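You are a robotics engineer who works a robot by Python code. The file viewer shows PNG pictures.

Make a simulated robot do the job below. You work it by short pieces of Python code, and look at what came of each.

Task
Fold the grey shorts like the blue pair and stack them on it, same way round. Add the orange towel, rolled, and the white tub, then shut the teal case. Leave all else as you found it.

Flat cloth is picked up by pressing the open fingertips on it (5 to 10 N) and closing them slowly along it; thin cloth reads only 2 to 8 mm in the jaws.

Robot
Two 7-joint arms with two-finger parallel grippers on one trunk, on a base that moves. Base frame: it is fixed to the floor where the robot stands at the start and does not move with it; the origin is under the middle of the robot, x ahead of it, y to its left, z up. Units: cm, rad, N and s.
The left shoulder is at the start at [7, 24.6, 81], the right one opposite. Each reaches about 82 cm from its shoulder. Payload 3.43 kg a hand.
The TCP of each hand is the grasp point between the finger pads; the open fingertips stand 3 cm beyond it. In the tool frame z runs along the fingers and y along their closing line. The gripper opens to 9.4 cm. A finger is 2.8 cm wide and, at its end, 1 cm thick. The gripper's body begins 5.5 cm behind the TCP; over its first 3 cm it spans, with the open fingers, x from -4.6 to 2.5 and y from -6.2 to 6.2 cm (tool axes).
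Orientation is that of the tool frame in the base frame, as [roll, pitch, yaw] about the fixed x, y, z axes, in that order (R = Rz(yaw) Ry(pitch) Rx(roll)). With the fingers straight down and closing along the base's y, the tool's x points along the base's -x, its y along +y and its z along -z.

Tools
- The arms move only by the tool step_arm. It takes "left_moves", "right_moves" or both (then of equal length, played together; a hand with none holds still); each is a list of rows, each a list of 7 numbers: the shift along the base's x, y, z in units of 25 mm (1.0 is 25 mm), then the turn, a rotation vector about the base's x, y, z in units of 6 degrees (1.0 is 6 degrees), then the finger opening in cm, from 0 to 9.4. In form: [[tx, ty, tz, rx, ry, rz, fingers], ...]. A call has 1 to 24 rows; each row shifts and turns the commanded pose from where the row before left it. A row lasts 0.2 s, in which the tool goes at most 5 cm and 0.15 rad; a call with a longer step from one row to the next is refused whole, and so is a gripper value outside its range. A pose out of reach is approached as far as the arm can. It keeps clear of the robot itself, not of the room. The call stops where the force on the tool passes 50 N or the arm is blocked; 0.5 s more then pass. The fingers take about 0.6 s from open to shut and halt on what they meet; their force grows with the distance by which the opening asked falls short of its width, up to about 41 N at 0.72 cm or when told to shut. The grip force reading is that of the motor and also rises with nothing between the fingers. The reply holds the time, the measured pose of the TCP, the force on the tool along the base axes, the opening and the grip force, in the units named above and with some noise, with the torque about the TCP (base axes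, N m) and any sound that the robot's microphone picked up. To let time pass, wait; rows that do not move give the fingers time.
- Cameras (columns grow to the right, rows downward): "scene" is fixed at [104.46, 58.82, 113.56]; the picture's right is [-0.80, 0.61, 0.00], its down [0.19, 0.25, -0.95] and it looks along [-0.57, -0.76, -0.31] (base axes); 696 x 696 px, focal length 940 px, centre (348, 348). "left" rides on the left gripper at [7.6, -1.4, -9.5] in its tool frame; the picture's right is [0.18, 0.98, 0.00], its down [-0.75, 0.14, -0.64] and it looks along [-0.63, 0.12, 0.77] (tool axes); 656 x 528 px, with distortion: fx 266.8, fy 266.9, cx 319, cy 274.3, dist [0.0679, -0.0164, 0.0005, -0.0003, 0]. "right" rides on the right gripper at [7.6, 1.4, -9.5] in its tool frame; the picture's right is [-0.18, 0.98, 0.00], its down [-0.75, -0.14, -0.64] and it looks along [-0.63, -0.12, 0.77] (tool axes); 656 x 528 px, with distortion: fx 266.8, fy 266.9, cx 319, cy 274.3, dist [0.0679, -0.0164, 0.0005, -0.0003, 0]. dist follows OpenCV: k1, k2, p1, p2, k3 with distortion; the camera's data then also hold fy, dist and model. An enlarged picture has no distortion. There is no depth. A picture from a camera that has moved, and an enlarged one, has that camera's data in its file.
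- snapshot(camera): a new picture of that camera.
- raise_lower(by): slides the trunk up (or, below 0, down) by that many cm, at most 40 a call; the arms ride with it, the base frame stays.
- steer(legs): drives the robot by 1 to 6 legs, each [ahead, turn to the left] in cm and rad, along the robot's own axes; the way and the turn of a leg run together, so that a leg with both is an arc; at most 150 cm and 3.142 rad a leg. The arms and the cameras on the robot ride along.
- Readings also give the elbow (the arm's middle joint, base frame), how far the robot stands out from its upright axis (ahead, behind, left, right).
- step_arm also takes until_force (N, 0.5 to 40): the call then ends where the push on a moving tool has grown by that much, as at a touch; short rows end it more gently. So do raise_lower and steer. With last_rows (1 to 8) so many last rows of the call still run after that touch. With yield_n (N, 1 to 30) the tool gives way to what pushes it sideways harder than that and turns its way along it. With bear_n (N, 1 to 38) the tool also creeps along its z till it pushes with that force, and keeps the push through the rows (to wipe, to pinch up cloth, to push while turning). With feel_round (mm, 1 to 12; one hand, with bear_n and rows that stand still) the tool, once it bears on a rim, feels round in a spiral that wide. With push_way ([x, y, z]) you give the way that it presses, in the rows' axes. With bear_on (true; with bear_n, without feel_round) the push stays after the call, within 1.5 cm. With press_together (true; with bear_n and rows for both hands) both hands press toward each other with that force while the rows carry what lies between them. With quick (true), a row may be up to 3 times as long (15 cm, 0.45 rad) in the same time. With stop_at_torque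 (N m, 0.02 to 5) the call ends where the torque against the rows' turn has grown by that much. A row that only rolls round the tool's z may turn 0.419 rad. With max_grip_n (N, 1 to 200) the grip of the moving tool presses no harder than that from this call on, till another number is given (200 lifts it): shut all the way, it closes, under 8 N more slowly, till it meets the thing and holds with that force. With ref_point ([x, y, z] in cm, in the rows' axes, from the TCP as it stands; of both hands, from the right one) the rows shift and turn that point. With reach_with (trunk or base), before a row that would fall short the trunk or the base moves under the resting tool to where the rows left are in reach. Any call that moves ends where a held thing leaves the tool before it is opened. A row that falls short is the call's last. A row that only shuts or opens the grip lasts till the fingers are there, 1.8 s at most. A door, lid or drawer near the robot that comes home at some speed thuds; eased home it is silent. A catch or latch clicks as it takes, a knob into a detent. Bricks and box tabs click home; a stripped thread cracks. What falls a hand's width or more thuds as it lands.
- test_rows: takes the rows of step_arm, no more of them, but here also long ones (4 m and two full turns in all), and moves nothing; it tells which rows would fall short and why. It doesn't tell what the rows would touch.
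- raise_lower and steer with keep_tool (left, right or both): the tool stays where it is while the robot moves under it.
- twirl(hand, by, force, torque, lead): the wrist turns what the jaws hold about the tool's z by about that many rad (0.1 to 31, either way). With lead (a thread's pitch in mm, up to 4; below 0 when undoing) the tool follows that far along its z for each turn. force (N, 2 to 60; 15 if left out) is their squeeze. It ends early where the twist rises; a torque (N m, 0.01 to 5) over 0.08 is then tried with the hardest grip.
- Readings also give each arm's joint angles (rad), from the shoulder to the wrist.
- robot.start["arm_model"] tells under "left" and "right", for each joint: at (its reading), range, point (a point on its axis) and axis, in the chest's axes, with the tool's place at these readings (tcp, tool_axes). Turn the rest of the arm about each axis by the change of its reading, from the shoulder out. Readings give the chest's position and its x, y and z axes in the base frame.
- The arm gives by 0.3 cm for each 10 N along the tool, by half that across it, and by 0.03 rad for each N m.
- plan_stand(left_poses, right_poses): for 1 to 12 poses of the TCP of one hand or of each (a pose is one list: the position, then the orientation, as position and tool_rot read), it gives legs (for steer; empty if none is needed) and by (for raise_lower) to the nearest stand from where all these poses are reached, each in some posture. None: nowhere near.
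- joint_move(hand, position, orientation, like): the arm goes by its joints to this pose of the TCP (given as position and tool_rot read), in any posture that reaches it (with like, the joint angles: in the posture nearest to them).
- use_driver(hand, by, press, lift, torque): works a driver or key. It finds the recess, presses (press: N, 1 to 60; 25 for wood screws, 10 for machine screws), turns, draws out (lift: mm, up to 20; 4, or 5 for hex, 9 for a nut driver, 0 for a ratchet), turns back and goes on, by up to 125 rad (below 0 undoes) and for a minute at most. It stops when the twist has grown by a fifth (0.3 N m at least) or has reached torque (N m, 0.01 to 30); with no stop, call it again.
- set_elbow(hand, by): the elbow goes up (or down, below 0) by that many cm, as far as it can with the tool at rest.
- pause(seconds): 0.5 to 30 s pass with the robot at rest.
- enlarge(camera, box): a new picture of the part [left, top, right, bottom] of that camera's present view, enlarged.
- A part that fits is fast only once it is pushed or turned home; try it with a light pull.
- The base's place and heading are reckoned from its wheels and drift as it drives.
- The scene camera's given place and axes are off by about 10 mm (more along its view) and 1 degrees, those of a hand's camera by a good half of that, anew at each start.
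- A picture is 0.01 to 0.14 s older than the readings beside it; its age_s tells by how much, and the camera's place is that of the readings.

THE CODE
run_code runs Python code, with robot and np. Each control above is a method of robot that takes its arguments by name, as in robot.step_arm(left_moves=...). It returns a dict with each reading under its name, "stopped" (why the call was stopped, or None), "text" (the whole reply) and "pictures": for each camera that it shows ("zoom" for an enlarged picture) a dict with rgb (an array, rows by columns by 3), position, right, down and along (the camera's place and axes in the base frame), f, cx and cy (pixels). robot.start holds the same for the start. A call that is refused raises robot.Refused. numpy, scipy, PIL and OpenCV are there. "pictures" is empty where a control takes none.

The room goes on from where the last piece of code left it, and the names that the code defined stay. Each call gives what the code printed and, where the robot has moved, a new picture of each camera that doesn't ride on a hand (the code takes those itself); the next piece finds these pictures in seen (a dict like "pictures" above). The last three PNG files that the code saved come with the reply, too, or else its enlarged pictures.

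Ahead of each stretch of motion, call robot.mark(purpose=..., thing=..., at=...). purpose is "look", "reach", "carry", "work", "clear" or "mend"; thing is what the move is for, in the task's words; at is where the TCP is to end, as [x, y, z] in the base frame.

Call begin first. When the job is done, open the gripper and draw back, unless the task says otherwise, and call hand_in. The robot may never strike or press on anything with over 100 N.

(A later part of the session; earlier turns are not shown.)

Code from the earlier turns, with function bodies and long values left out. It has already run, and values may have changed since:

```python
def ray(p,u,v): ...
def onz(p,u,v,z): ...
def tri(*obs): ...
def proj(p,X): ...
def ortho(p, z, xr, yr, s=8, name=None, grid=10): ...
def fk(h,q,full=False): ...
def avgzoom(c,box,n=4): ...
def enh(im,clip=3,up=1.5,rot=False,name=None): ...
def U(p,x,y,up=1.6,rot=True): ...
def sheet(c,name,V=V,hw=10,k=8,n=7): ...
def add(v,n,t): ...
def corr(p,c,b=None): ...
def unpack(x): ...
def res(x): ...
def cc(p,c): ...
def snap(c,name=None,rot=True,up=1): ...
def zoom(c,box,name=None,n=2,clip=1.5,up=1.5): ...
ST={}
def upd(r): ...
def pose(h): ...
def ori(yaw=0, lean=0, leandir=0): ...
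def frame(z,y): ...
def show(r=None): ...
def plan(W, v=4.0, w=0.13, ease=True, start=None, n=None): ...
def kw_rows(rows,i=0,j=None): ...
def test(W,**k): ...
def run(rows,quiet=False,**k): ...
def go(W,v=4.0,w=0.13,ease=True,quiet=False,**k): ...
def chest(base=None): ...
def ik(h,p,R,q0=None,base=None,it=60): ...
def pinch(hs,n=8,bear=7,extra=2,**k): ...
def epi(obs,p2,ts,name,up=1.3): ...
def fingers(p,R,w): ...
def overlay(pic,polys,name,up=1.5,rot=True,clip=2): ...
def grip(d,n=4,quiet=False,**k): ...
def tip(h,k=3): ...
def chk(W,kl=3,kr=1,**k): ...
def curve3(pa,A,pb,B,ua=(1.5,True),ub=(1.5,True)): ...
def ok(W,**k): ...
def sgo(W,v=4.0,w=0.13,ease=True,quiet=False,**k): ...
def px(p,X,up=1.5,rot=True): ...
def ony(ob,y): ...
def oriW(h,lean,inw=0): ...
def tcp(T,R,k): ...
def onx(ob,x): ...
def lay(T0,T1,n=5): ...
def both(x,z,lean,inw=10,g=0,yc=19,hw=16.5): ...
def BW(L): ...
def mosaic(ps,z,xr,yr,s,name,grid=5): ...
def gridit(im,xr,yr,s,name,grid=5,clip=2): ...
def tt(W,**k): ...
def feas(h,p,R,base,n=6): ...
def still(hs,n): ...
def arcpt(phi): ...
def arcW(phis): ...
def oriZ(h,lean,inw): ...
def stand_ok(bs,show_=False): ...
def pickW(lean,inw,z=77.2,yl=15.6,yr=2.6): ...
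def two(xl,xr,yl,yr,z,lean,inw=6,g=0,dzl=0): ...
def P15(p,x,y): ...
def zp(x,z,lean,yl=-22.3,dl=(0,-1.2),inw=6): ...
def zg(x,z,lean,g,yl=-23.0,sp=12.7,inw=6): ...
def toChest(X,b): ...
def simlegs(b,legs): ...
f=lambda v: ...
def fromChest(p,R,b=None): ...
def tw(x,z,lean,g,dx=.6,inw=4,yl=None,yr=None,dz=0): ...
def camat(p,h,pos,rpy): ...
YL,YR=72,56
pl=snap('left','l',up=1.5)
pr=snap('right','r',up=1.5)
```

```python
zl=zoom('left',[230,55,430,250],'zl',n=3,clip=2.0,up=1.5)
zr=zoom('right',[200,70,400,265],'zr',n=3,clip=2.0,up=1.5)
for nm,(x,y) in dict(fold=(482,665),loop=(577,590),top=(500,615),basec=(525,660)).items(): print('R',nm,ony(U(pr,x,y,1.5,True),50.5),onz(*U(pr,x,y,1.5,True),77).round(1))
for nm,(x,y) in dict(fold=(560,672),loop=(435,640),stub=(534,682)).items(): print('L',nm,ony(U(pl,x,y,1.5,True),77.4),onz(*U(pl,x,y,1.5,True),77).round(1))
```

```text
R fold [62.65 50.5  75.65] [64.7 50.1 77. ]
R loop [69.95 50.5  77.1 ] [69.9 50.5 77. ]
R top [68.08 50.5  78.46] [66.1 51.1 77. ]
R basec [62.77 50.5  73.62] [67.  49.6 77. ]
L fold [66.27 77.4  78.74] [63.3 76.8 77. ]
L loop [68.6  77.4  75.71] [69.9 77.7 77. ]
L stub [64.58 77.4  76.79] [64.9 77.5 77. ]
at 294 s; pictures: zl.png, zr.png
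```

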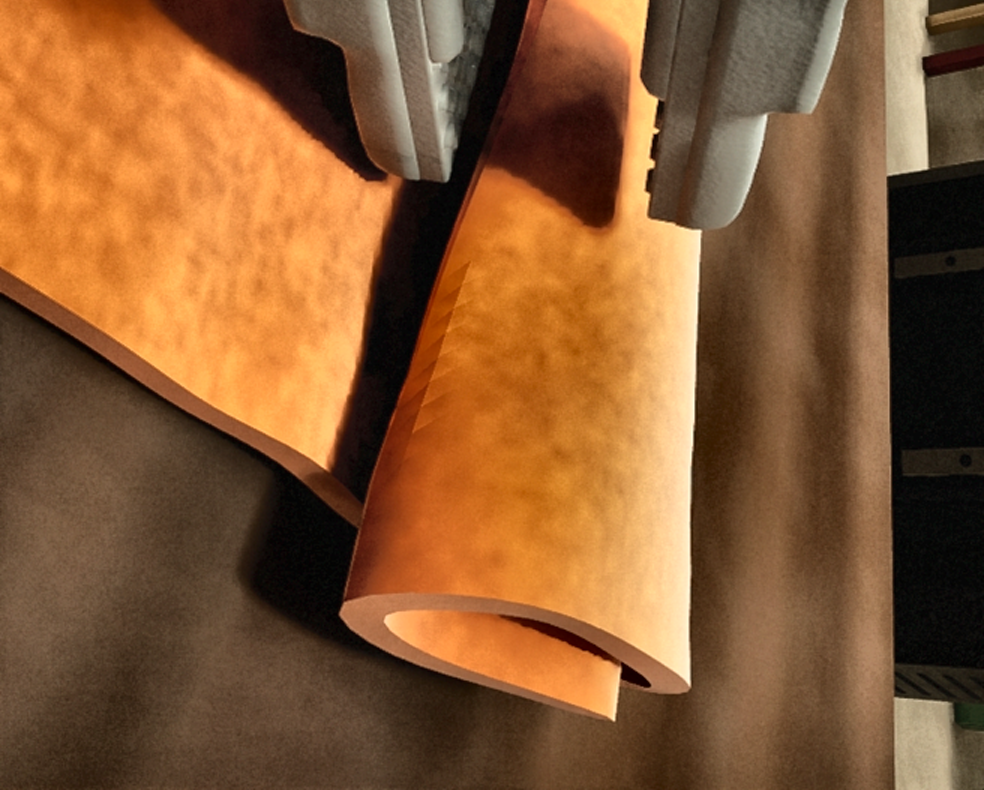

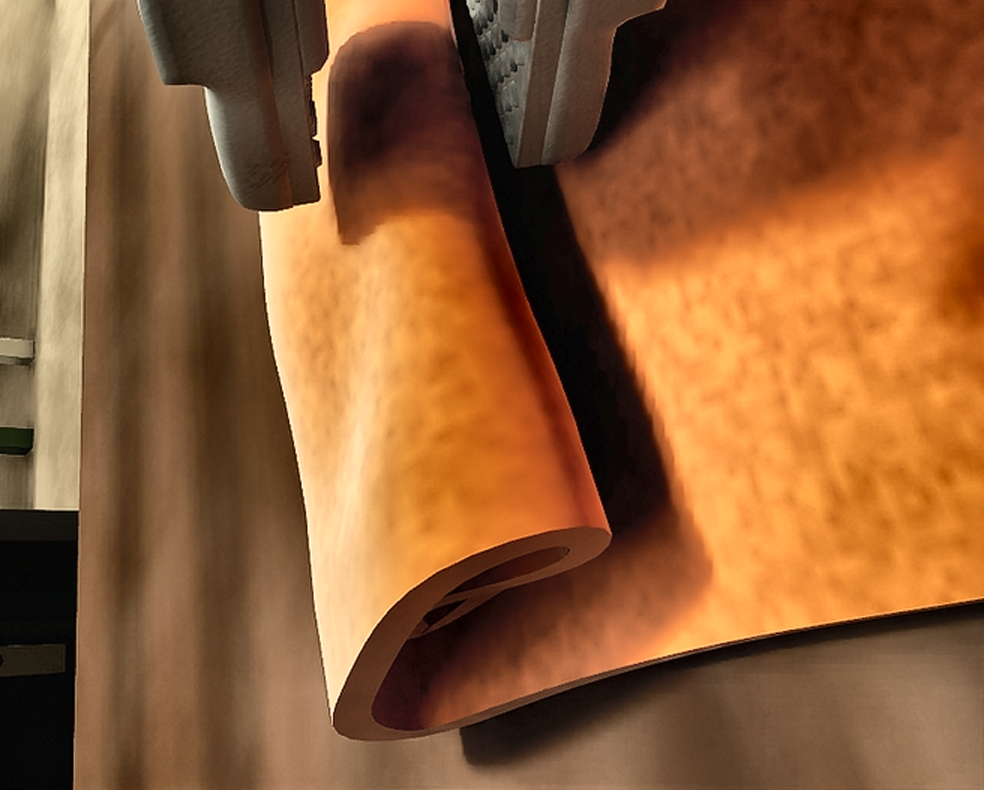

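```python
robot.mark(purpose='reach',thing='orange towel',at=[65,56,83])
r=sgo(BW([tw(70.7,79.9,-45,3,dx=0),tw(69,81.5,-15,4.6,dx=0),tw(66.1,80.4,18,5.6,dx=0)]),v=2.5,w=.14)
pl=snap('left','l',up=1.5); pr=snap('right','r',up=1.5)
```

```text
TEST: left hand would fall short: row 11 (row 11: joint 4 at its end (1 is at the shoulder); short by 0.4 cm and 0.035 rad; the last pose is in reach with the trunk moved by 5.0 cm; with reach_with the robot looks for a place from which the rows are in reach)
Traceback (most recent call last):
  File "code117", line 2, in <module>
    r=sgo(BW([tw(70.7,79.9,-45,3,dx=0),tw(69,81.5,-15,4.6,dx=0),tw(66.1,80.4,18,5.6,dx=0)]),v=2.5,w=.14)
  File "code43", line 9, in sgo
    assert ok(W,v=v,w=w,ease=ease)
           ~~^^^^^^^^^^^^^^^^^^^^^
AssertionError
at 294 s; pictures: scene
```

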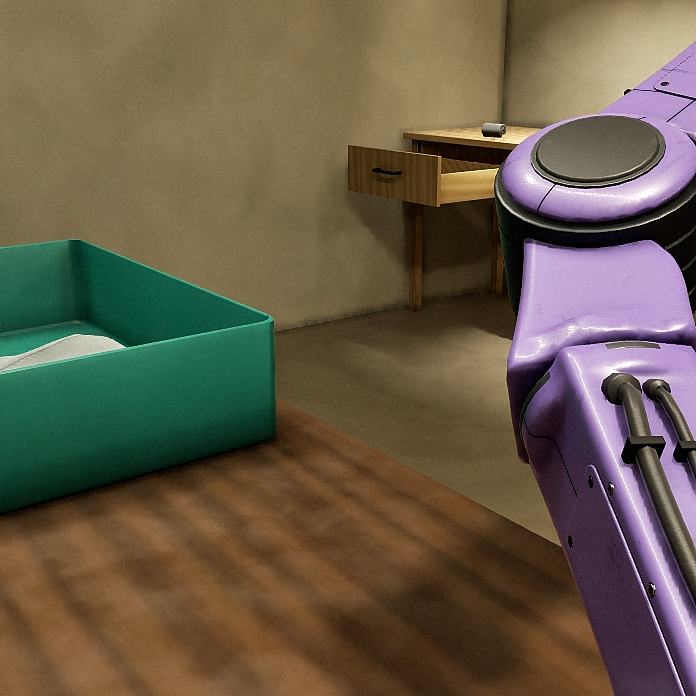

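```python
for l1,l2 in [(10,22),(10,18),(8,15)]:
    print(l1,l2,tt(BW([tw(70.7,79.9,-45,3,dx=0),tw(69,81.5,-17,4.6,dx=0),tw(66.2,80.0,l1,5.6,dx=0),tw(66,77.4,l2,5.4,dx=0)]))[:200])
print(tt(BW([tw(73.5,79.3,-57,3,dx=0)]))[:200])
print(tt(BW([tw(78.5,79.3,-55,3,dx=0)]))[:200])
```

```text
10 22 every row is in reach
10 18 every row is in reach
8 15 every row is in reach
every row is in reach
right hand would fall short: row 4 (row 4: the arm is stretched; short by 0.8 cm and 0.0 rad; the last pose is in reach with the trunk moved by -5.0 cm; with reach_with the robot looks for a place fro
at 294 s; pictures: scene
```

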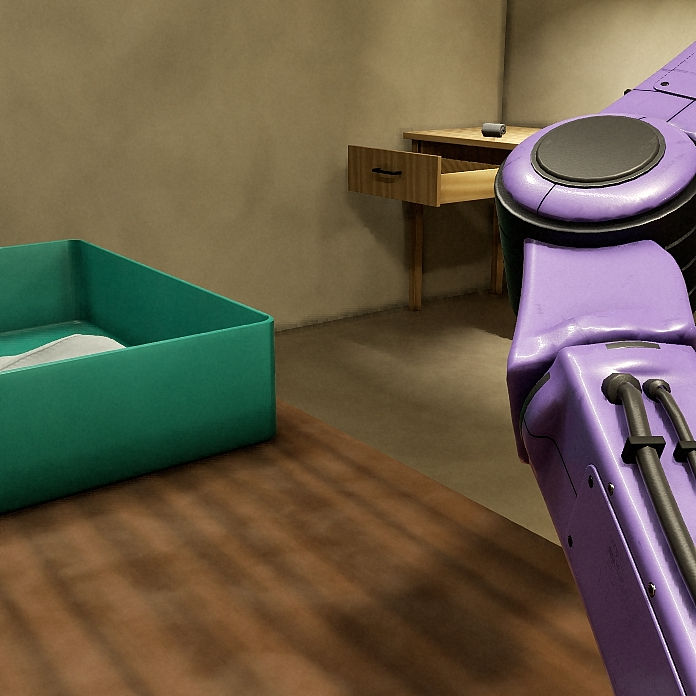

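```python
robot.mark(purpose='reach',thing='orange towel',at=[65.6,56,83])
r=sgo(BW([tw(70.7,79.9,-45,3,dx=0),tw(69,81.5,-17,4.6,dx=0),tw(66.2,80.2,10,5.6,dx=0)]),v=2.5,w=.14)
pl=snap('left','l',up=1.5); pr=snap('right','r',up=1.5)
```

```text
t=296.6 stop=None base=[35.01, 56.59, 0.028] chest z=116.96
 left: p=[65.68, 72.18, 83.19] rot=[2.972, 0.07, 1.555] F=[-0.9, -0.9, 1.1] w=5.64 gf=0.0 q=[2.211, 0.298, 0.384, 2.457, -2.115, -0.623, 0.833] el=[65.5, 89.1, 131.5]
 right: p=[65.63, 55.77, 83.16] rot=[-2.965, 0.07, -1.562] F=[-0.2, 0.2, -0.5] w=5.64 gf=0.0 q=[1.319, 0.447, 1.258, 2.213, -1.712, -1.641, 0.824] el=[69.3, 22.5, 109.3]
 >> left joints allow a turn about the tool's z of: [4.712, -2.443]
 >> right joints allow a turn about the tool's z of: [2.269, -3.84]
at 297 s; pictures: scene, l.png, r.png
```

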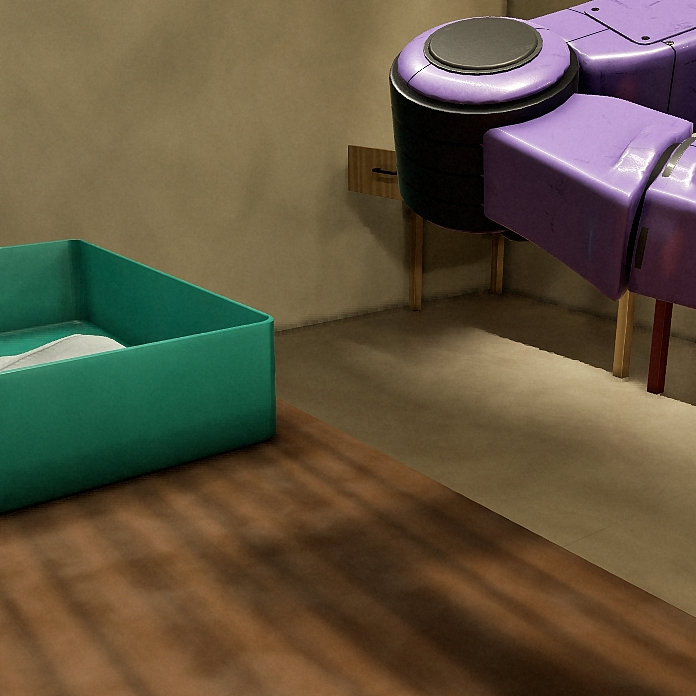

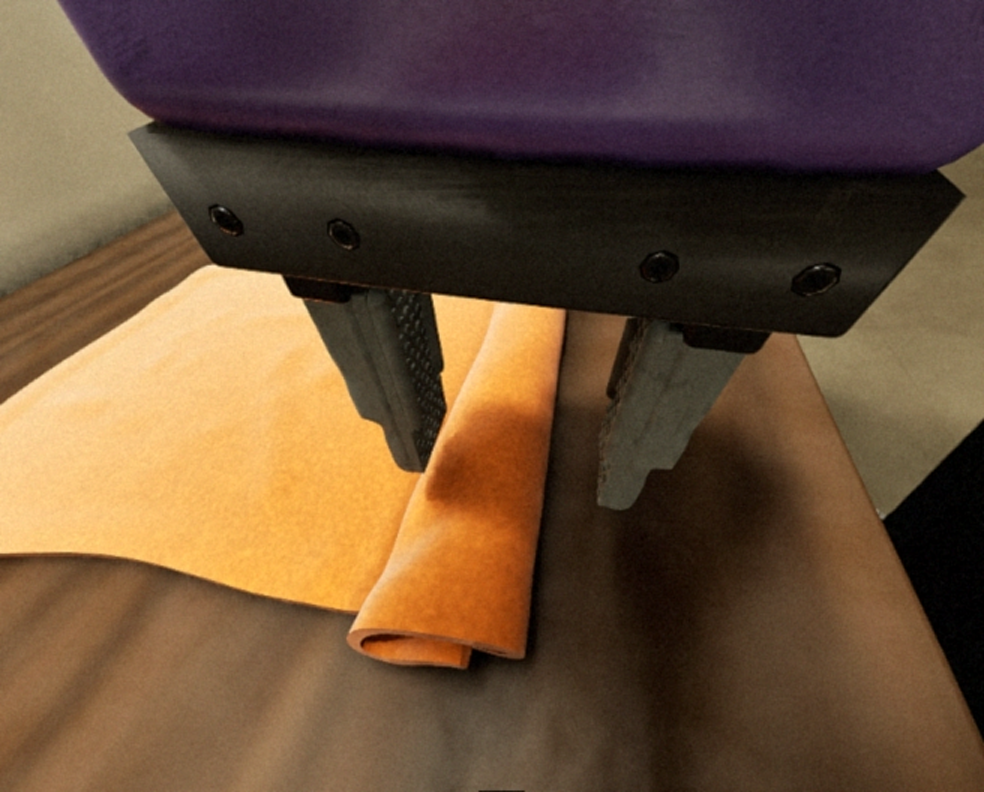

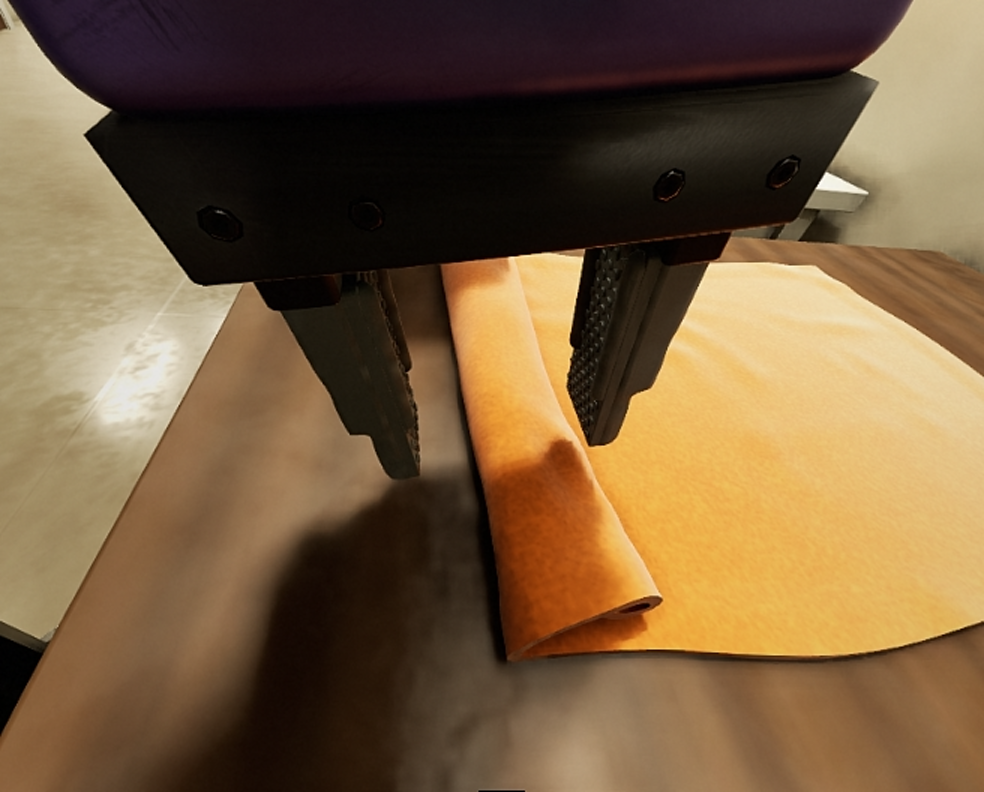

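```python
def meas(Lr,Lf,Rr,Rf,z=77.2):
    for nm,p,pts in [('Lrear',pl,Lr),('Lfront',pl,Lf),('Rrear',pr,Rr),('Rfront',pr,Rf)]:
        print(nm,[onz(*U(p,x,y,1.5,True),z)[:2].round(1).tolist() for x,y in pts])
meas([(524,657),(540,520),(553,410),(565,320)],[(348,638),(408,505),(452,405),(493,315)],[(508,658),(492,530),(462,390),(443,280)],[(662,600),(605,495),(555,395),(517,275)])
print(onz(*U(pr,817,265,1.5,True),76.2),onz(*U(pl,210,265,1.5,True),76.2))
mosaic([pl],76.2,(55,108),(44,84),14,'ml',grid=5)
mosaic([pr],76.2,(55,108),(44,84),14,'mr',grid=5)
```

```text
Lrear [[65.3, 77.2], [65.3, 73.0], [65.4, 67.5], [65.4, 60.4]]
Lfront [[71.0, 77.5], [70.8, 72.9], [70.5, 67.4], [70.0, 59.8]]
Rrear [[65.7, 49.7], [65.9, 53.5], [65.6, 60.5], [65.6, 70.3]]
Rfront [[71.3, 50.5], [70.8, 54.4], [70.3, 60.0], [70.8, 71.4]]
[102.96873484  77.27953959  76.2       ] [101.21544528  49.46344764  76.2       ]
at 297 s; pictures: ml.png, mr.png
```

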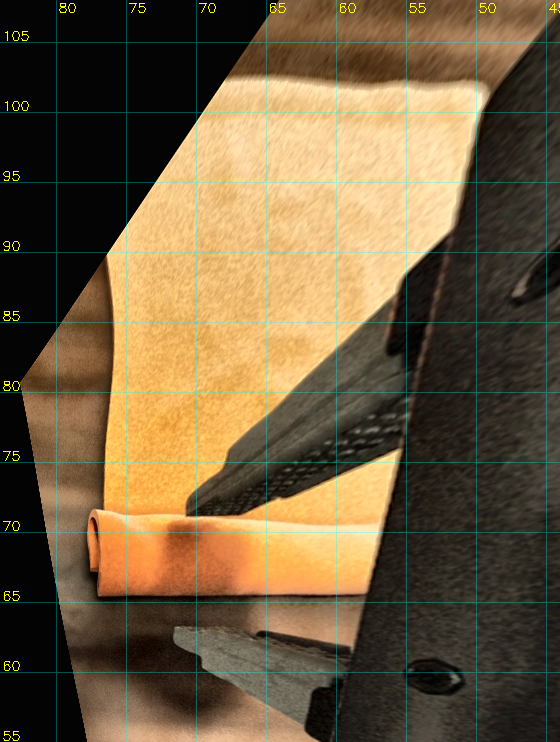

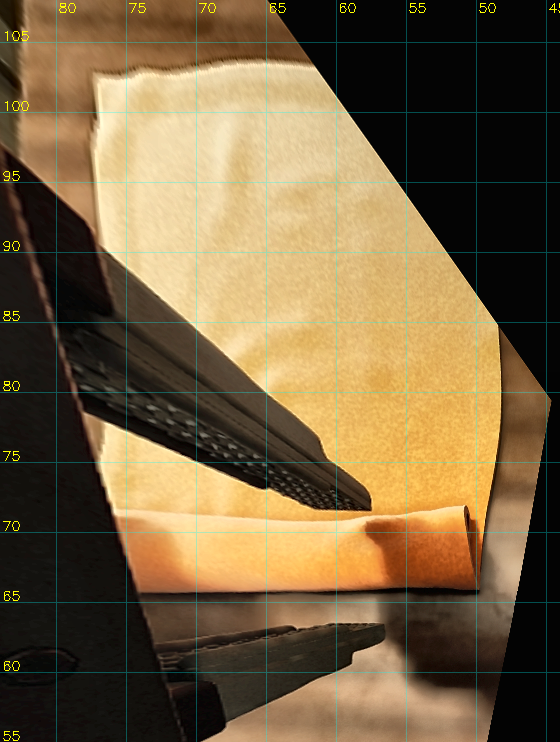

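```python
def scoop(w0,wend,adv,n=5,bear=3.0,mg=14):
    rows={}
    for h in ['left','right']:
        R_=[[0,0,0,0,0,0,w0]]*3
        gs=np.linspace(w0,wend,n+1)[1:]
        for g in gs: R_=R_+[[adv/n/2.5,0,0,0,0,0,g]]
        R_=R_+[[0,0,0,0,0,0,0]]*2
        rows[h]=np.array(R_)
    return run(rows,bear_n=bear,max_grip_n=mg)
robot.mark(purpose='reach',thing='orange towel',at=[65.4,56,80])
r=sgo(BW([tw(66.3,78.6,16,4.8,dx=-.2),tw(66.45,77.3,20,4.3,dx=-.2)]),v=2,w=.12,quiet=True)
print(tip('left').round(2),tip('right').round(2),ST['left_ft_force'],ST['right_ft_force'])
robot.mark(purpose='work',thing='orange towel',at=[76.8,55.5,81])
r=scoop(4.3,2.0,1.2,n=4)
print(tip('left').round(2),tip('right').round(2))
pl=snap('left','l',up=1.5); pr=snap('right','r',up=1.5)
```

```text
[66.25 72.01 77.31] [66.41 56.03 77.34] [-1.5, -1.1, 1.0] [-0.4, 0.8, -0.5]
t=302.1 stop=None base=[35.01, 56.59, 0.028] chest z=116.9
 left: p=[66.28, 72.18, 80.37] rot=[2.782, 0.066, 1.55] F=[-2.3, -2.3, 4.6] w=0.96 gf=13.6 q=[1.984, 0.384, 0.414, 2.447, -2.386, -0.993, 1.129] el=[67.4, 91.4, 125.4]
 right: p=[66.67, 55.84, 79.85] rot=[-2.791, 0.066, -1.543] F=[-0.9, 1.1, 3.7] w=1.19 gf=11.7 q=[1.274, 0.4, 1.148, 2.176, -1.977, -1.656, 0.927] el=[69.2, 23.7, 107.6]
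 >> left joints allow a turn about the tool's z of: [1.92, -2.443]
 >> right joints allow a turn about the tool's z of: [3.142, -4.363]
[67.33 71.97 77.57] [67.69 56.05 77.04]
at 302 s; pictures: scene, l.png, r.png
```

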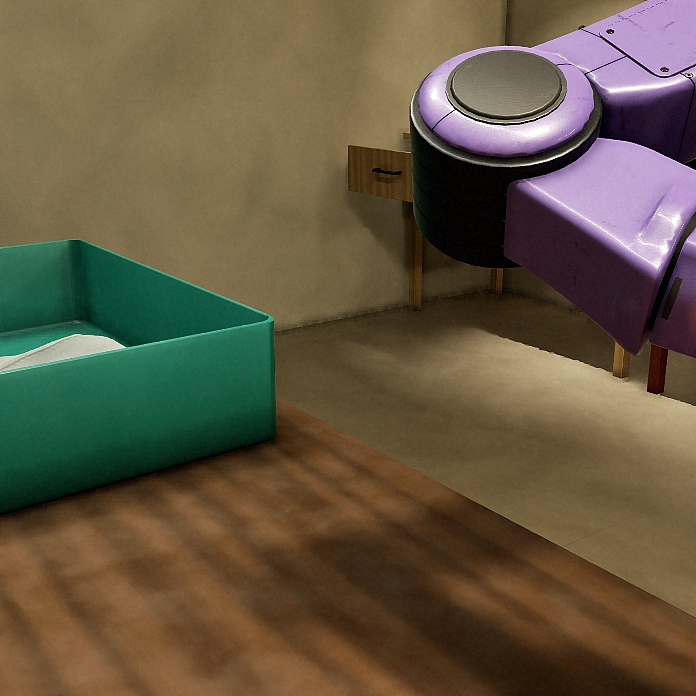

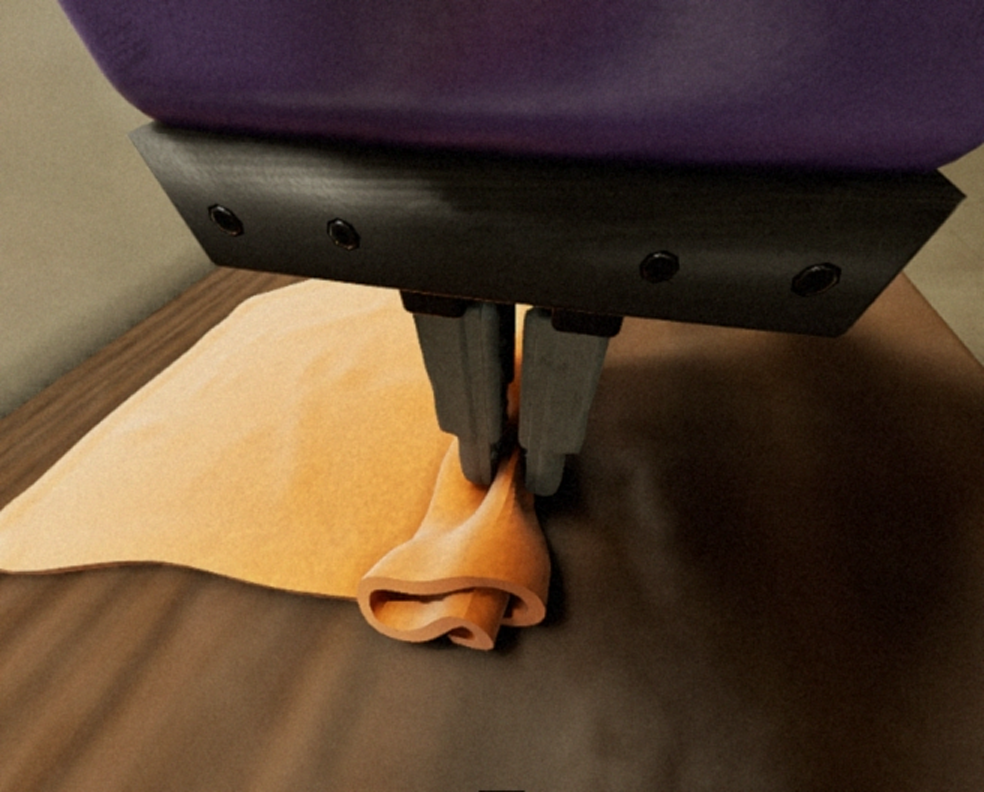

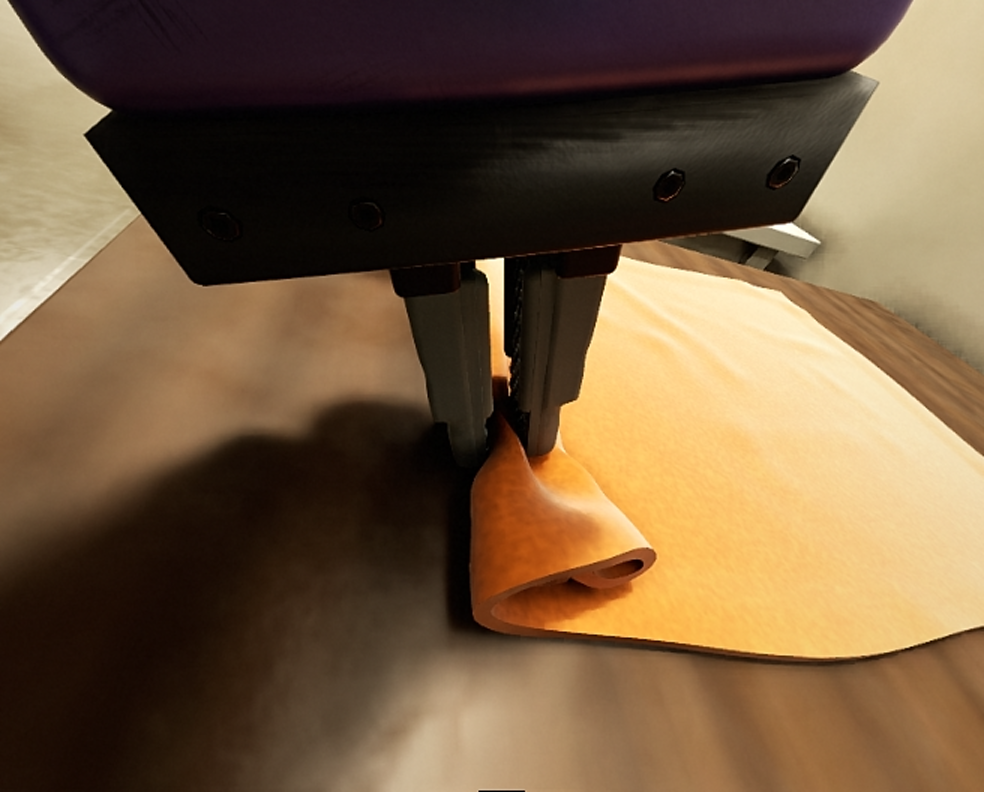

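```python
def twy(x,z,l,g,dy,dx=-.2,dz=0): return tw(x,z,l,g,dx=dx,yl=YL+dy,yr=YR+dy,dz=dz)
r=sgo(BW([twy(68.3,79.3,-3,0,-.1,dz=.3),twy(69.9,80.9,-30,0,-.35,dz=.2),twy(72.5,80.6,-50,0,-.6),twy(74.4,79.3,-55,0,-.7)]),v=2.2,w=.14)
YL-=.7;YR-=.7
pl=snap('left','l',up=1.5); pr=snap('right','r',up=1.5)
```

```text
t=305.4 stop=None base=[35.01, 56.59, 0.028] chest z=116.88
 left: p=[76.77, 71.5, 80.89] rot=[-2.182, 0.044, 1.625] F=[1.8, 0.1, 0.0] w=0.59 gf=16.6 q=[1.552, 0.176, 0.649, 1.04, 0.208, -1.984, -0.494] el=[70.3, 85.1, 114.0]
 right: p=[76.97, 55.14, 80.87] rot=[2.184, 0.04, -1.623] F=[0.4, 0.0, 2.3] w=0.86 gf=18.9 q=[1.215, 0.059, 1.325, 0.799, -0.131, -2.241, 0.005] el=[69.8, 33.6, 106.1]
 >> left joints allow a turn about the tool's z of: [3.316, -3.84]
 >> right joints allow a turn about the tool's z of: [3.491, -3.491]
at 305 s; pictures: scene, l.png, r.png
```

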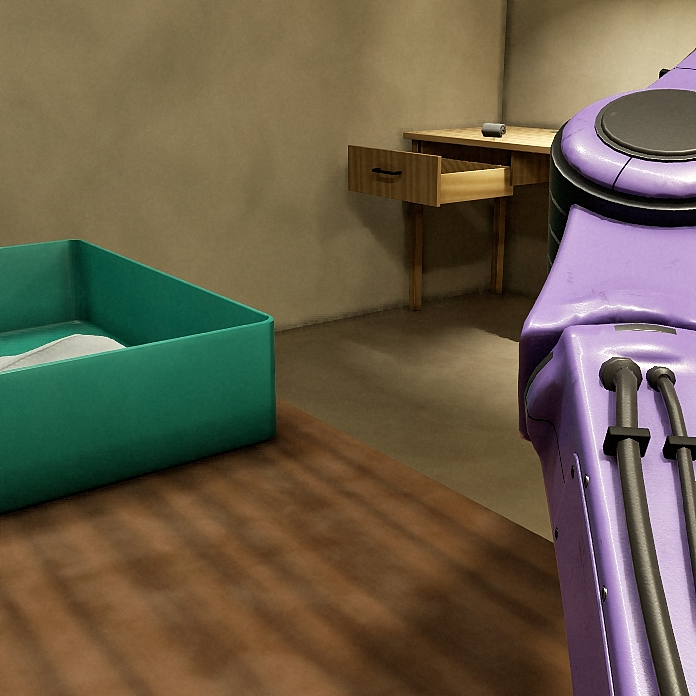

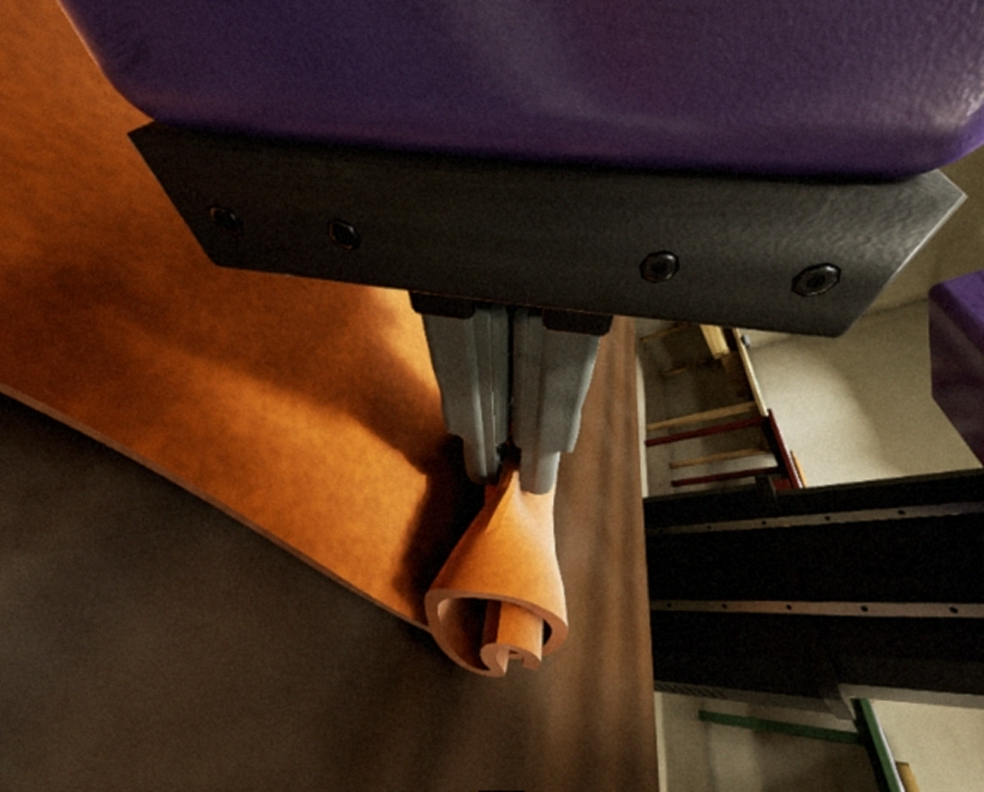

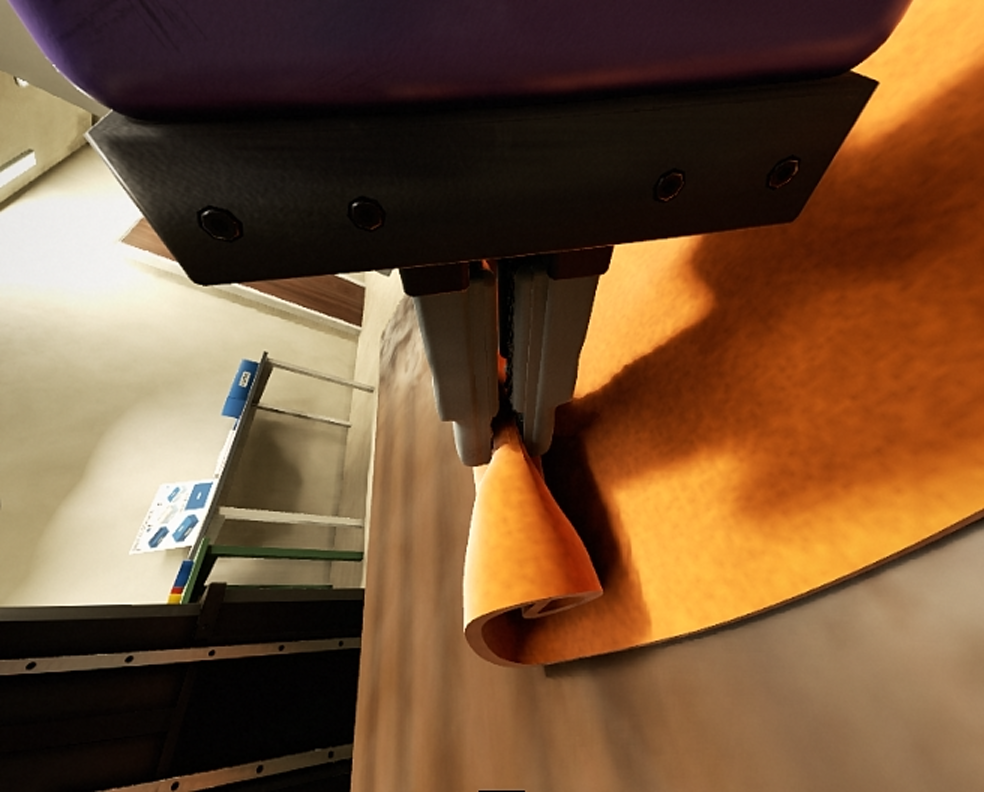

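```python
zl=zoom('left',[230,55,430,250],'zl',n=3,clip=2.0,up=1.5)
zr=zoom('right',[200,60,400,255],'zr',n=3,clip=2.0,up=1.5)
```

```text
at 305 s; pictures: zl.png, zr.png
```

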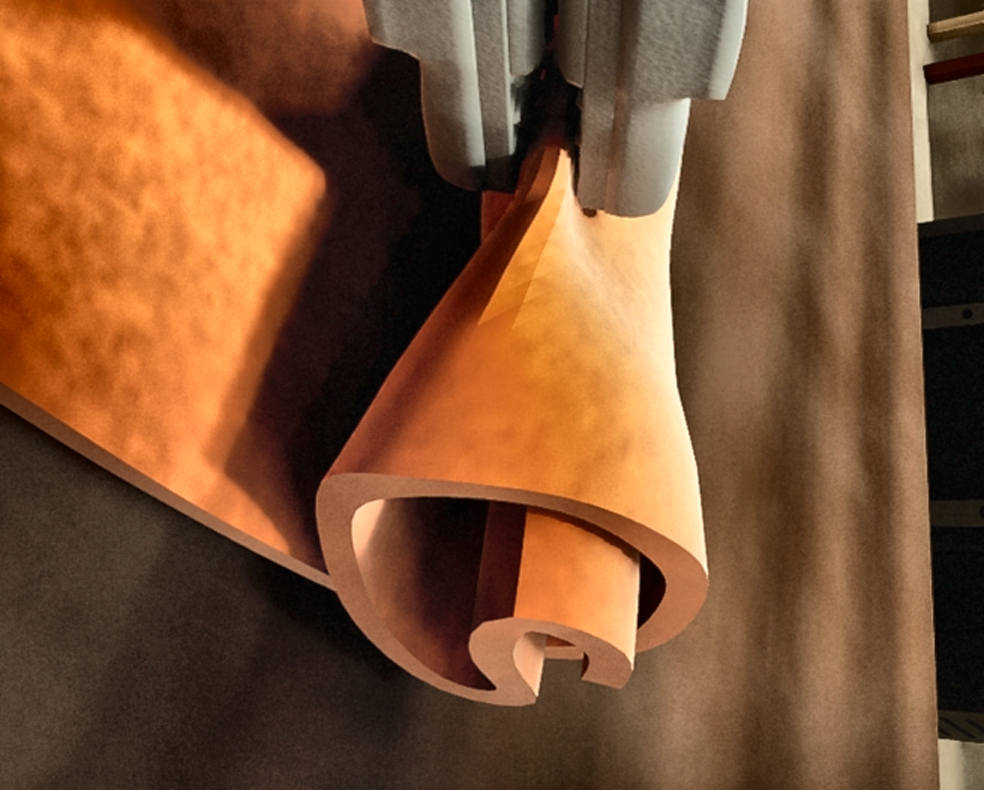

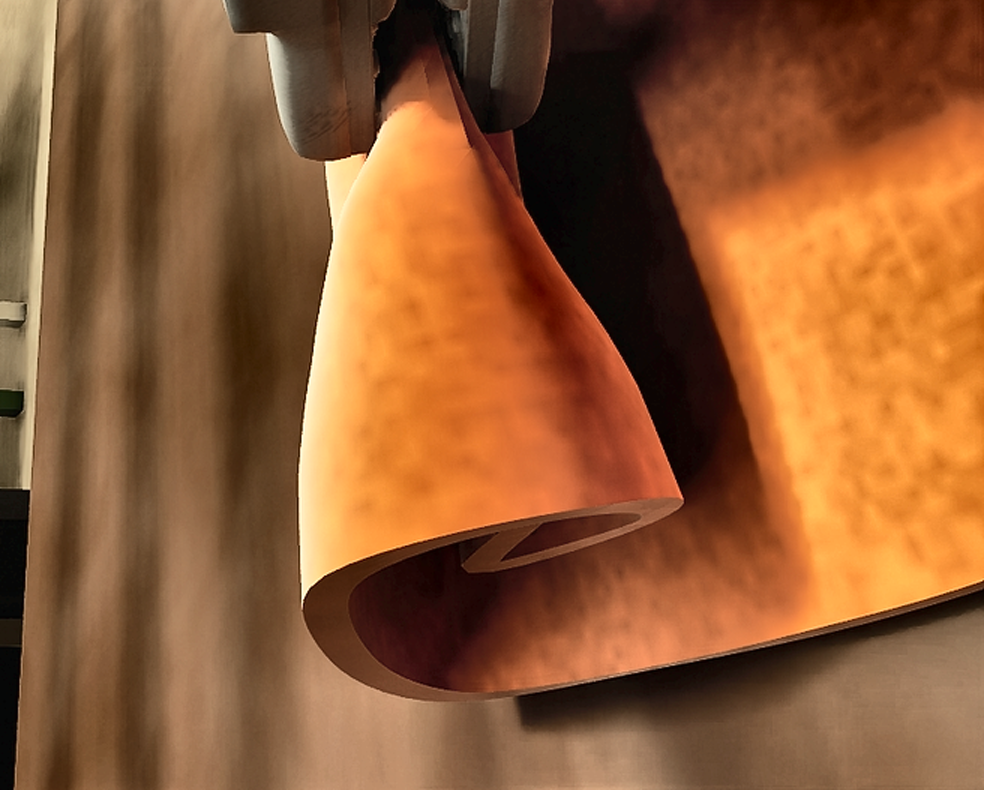

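```python
r=sgo(BW([twy(75.0,78.9,-53,0,0)]),v=1.2,w=.13,quiet=True)
r=grip({'left':2.6,'right':2.6},3,max_grip_n=200)
pl=snap('left','l',up=1.5); pr=snap('right','r',up=1.5)
```

```text
t=307.3 stop=None base=[35.01, 56.59, 0.028] chest z=116.88
 left: p=[77.23, 71.59, 80.67] rot=[-2.208, 0.042, 1.632] F=[1.8, 0.1, 0.6] w=2.57 gf=0.0 q=[1.555, 0.178, 0.648, 1.037, 0.188, -1.957, -0.508] el=[70.3, 85.2, 114.1]
 right: p=[77.43, 55.08, 80.68] rot=[2.211, 0.044, -1.632] F=[0.5, -0.6, 2.6] w=2.64 gf=0.0 q=[1.218, 0.068, 1.33, 0.806, -0.168, -2.206, -0.017] el=[69.9, 33.4, 106.2]
 >> left joints allow a turn about the tool's z of: [3.316, -3.84]
 >> right joints allow a turn about the tool's z of: [3.491, -3.491]
at 307 s; pictures: scene, l.png, r.png
```

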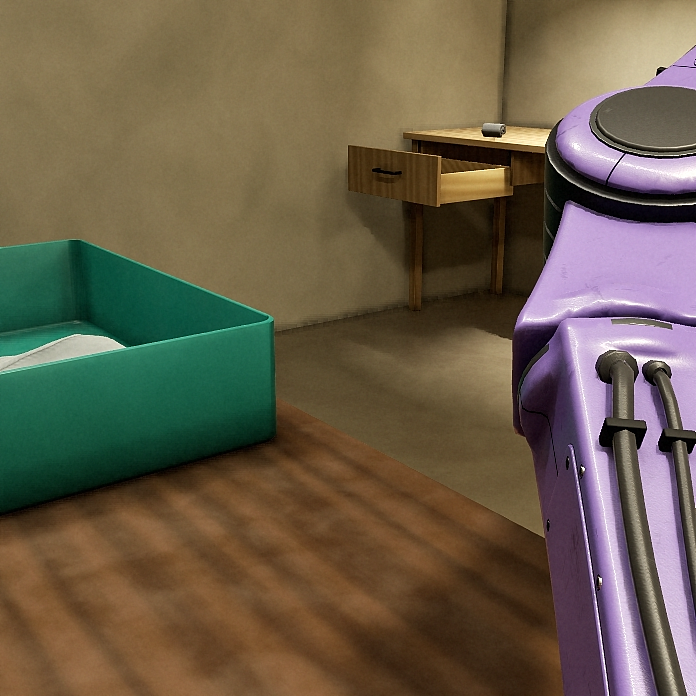

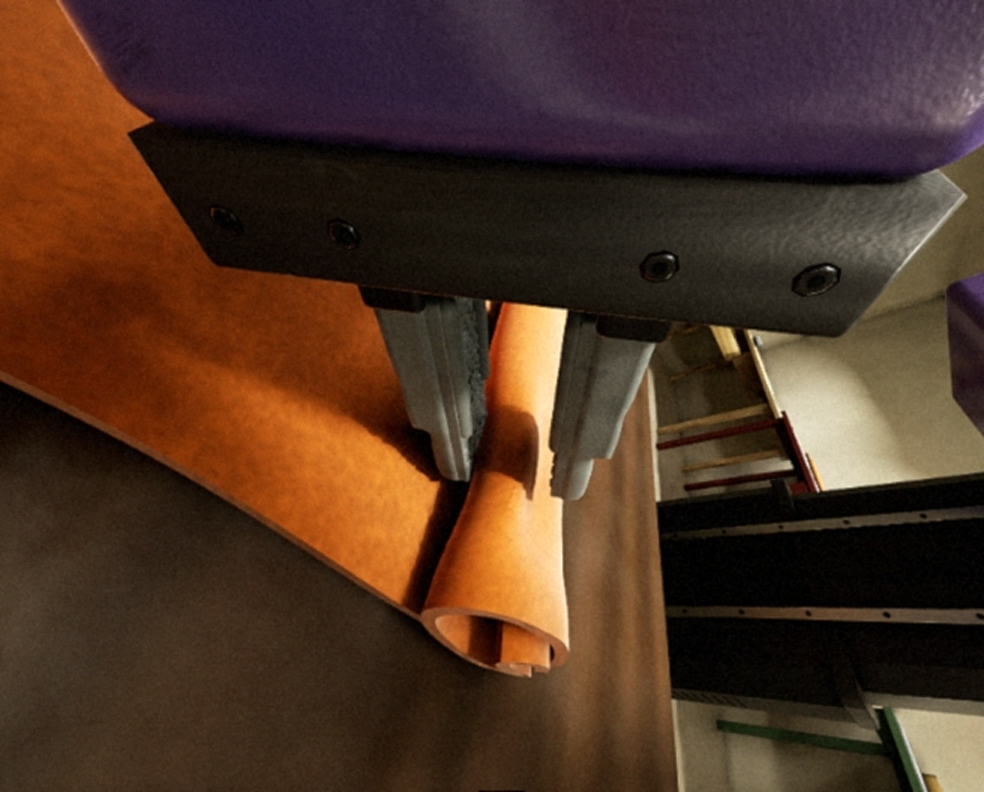

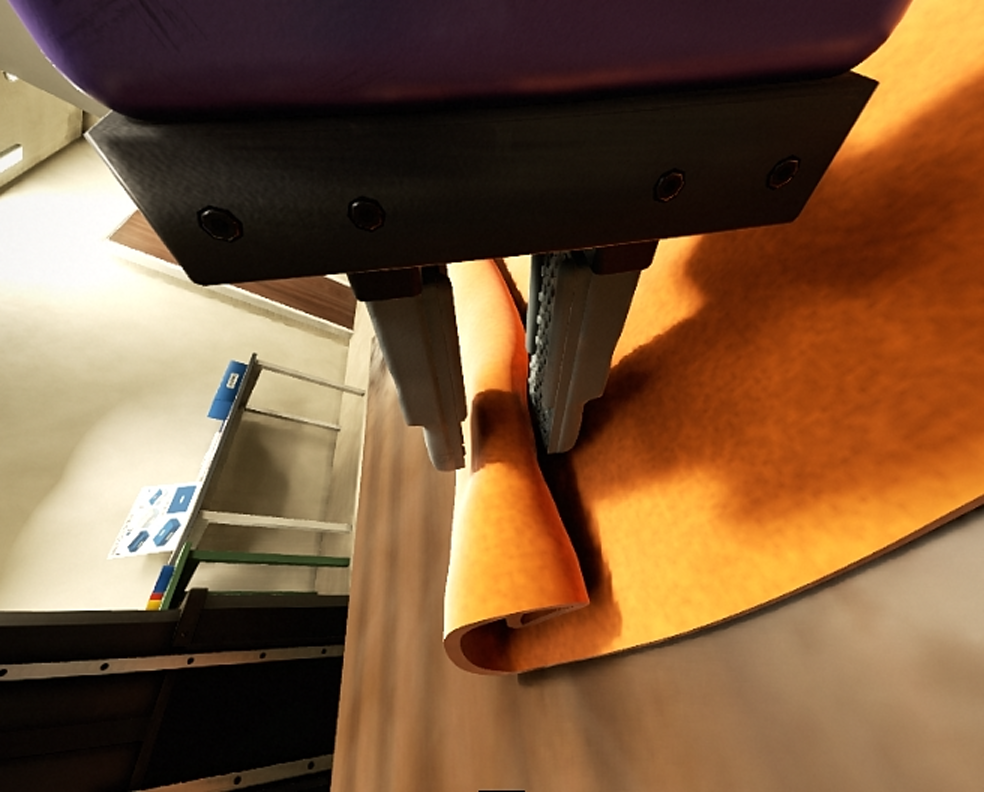

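```python
robot.mark(purpose='reach',thing='orange towel',at=[70.5,55.3,84])
r=sgo(BW([twy(76.0,80.4,-44,3.4,0),twy(74.3,82.2,-16,5,0),twy(71.2,81.2,12,6.0,0)]),v=2.5,w=.14)
pl=snap('left','l',up=1.5); pr=snap('right','r',up=1.5)
```

```text
t=310.1 stop=None base=[35.01, 56.59, 0.028] chest z=116.91
 left: p=[70.31, 71.45, 84.17] rot=[2.929, 0.061, 1.56] F=[-1.0, -0.6, 1.0] w=5.87 gf=0.0 q=[2.231, 0.304, 0.421, 2.354, -1.951, -0.6, 0.654] el=[65.2, 89.1, 132.0]
 right: p=[70.56, 54.98, 84.11] rot=[-2.936, 0.068, -1.555] F=[-0.5, 0.8, -0.7] w=5.97 gf=0.1 q=[1.449, 0.473, 1.223, 2.14, -1.674, -1.515, 0.682] el=[69.8, 21.8, 112.6]
 >> left joints allow a turn about the tool's z of: [4.712, -2.618]
 >> right joints allow a turn about the tool's z of: [2.269, -3.665]
at 310 s; pictures: scene, l.png, r.png
```

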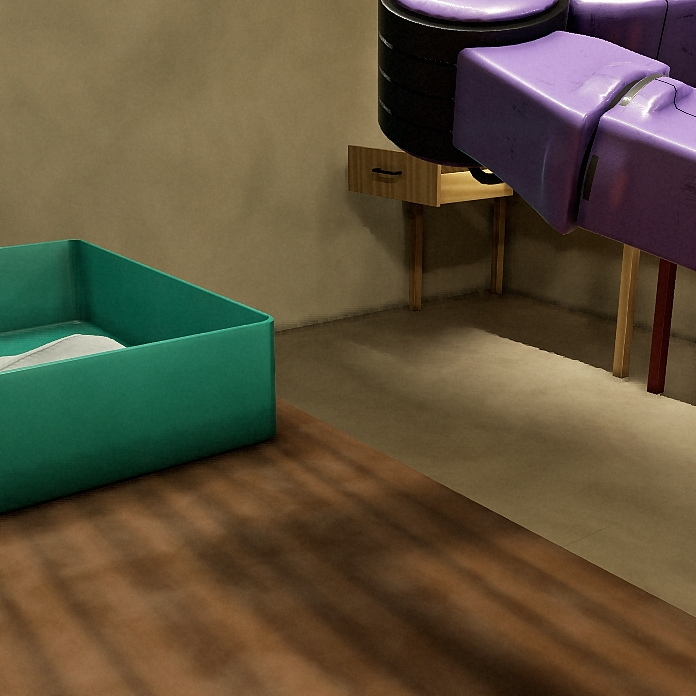

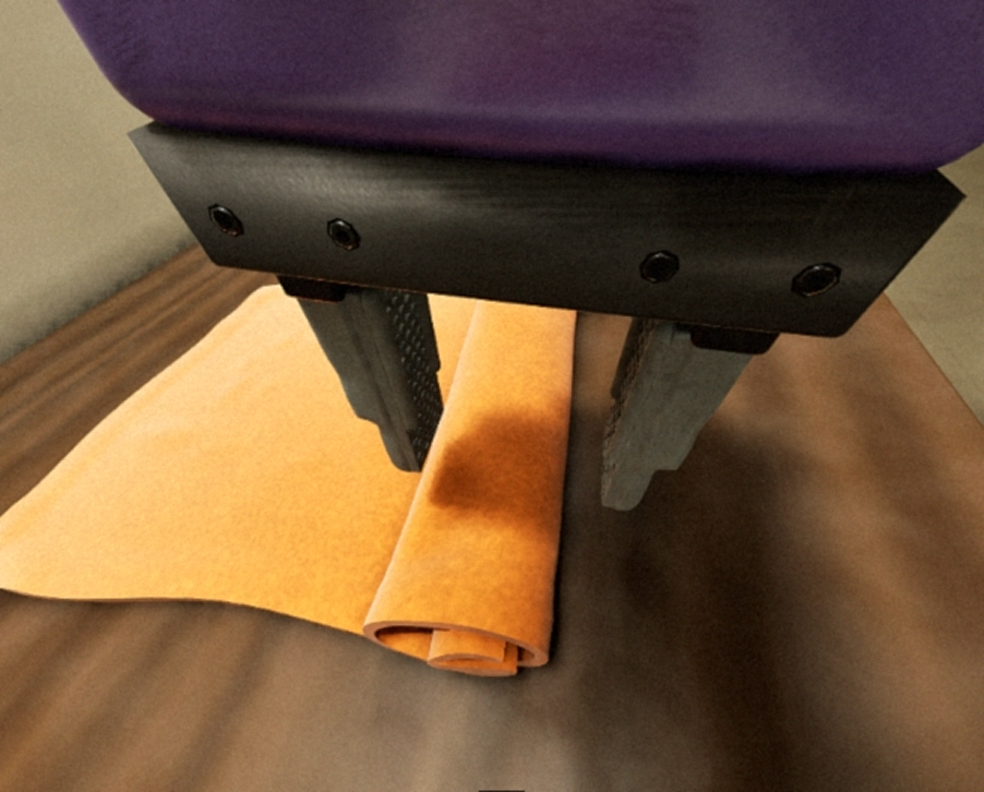

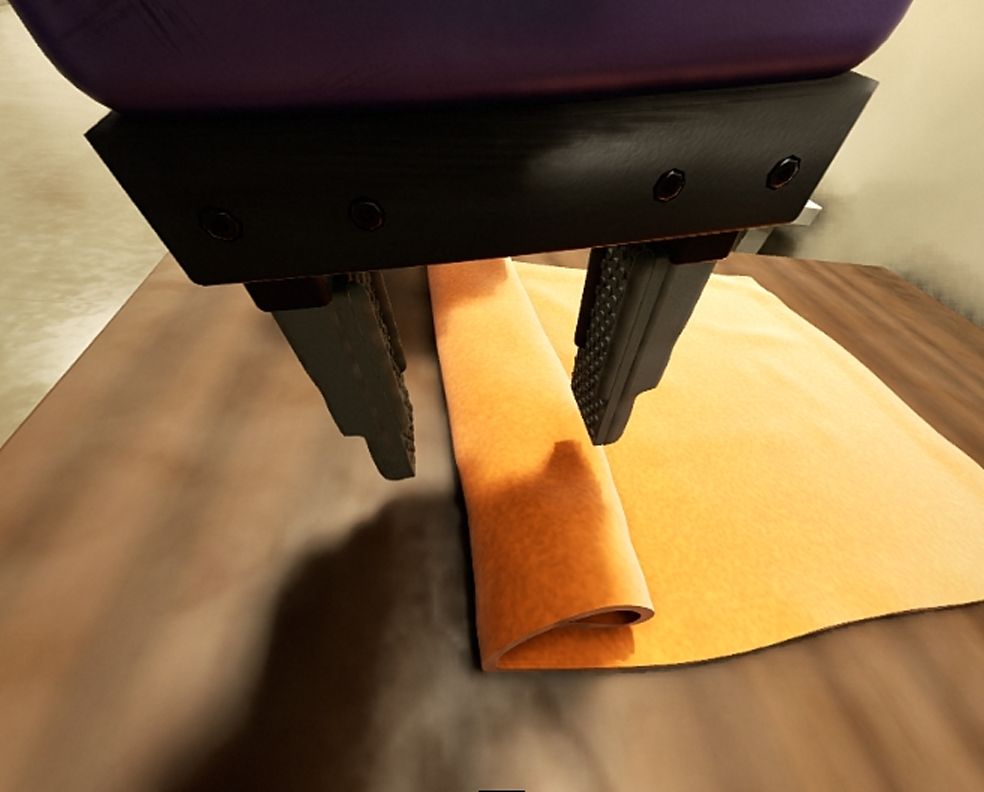

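```python
meas([(549,660),(560,520),(570,410),(576,320)],[(364,630),(408,505),(447,405),(476,315)],[(483,666),(468,520),(445,390),(429,280)],[(654,612),(615,495),(565,380),(515,272)],z=77.6)
print(onz(*U(pr,748,277,1.5,True),76.2),onz(*U(pl,265,286,1.5,True),76.2))
for q in [(700,660),(830,625),(980,602)]: print(onz(*U(pr,*q,1.5,True),76.2).round(1))
for q in [(360,633),(220,600),(5,590)]: print(onz(*U(pl,*q,1.5,True),76.2).round(1))
zl=zoom('left',[250,55,450,200],'zl',n=3,clip=2.0,up=1.5)
zr=zoom('right',[190,60,390,205],'zr',n=3,clip=2.0,up=1.5)
```

```text
Lrear [[69.5, 76.3], [69.6, 71.9], [69.6, 66.3], [69.8, 59.2]]
Lfront [[75.9, 76.5], [76.1, 71.9], [76.1, 66.1], [76.5, 58.1]]
Rrear [[70.2, 48.9], [70.3, 53.4], [70.0, 60.2], [69.8, 70.3]]
Rfront [[76.4, 49.6], [76.8, 54.0], [76.7, 61.0], [76.2, 72.3]]
[101.78060825  77.10310507  76.2       ] [101.19600431  49.55219136  76.2       ]
[78.3 48.2 76.2]
[84.6 48.6 76.2]
[93.1 48.5 76.2]
[76.9 76.3 76.2]
[83.9 76.  76.2]
[96.  76.9 76.2]
at 310 s; pictures: zl.png, zr.png
```

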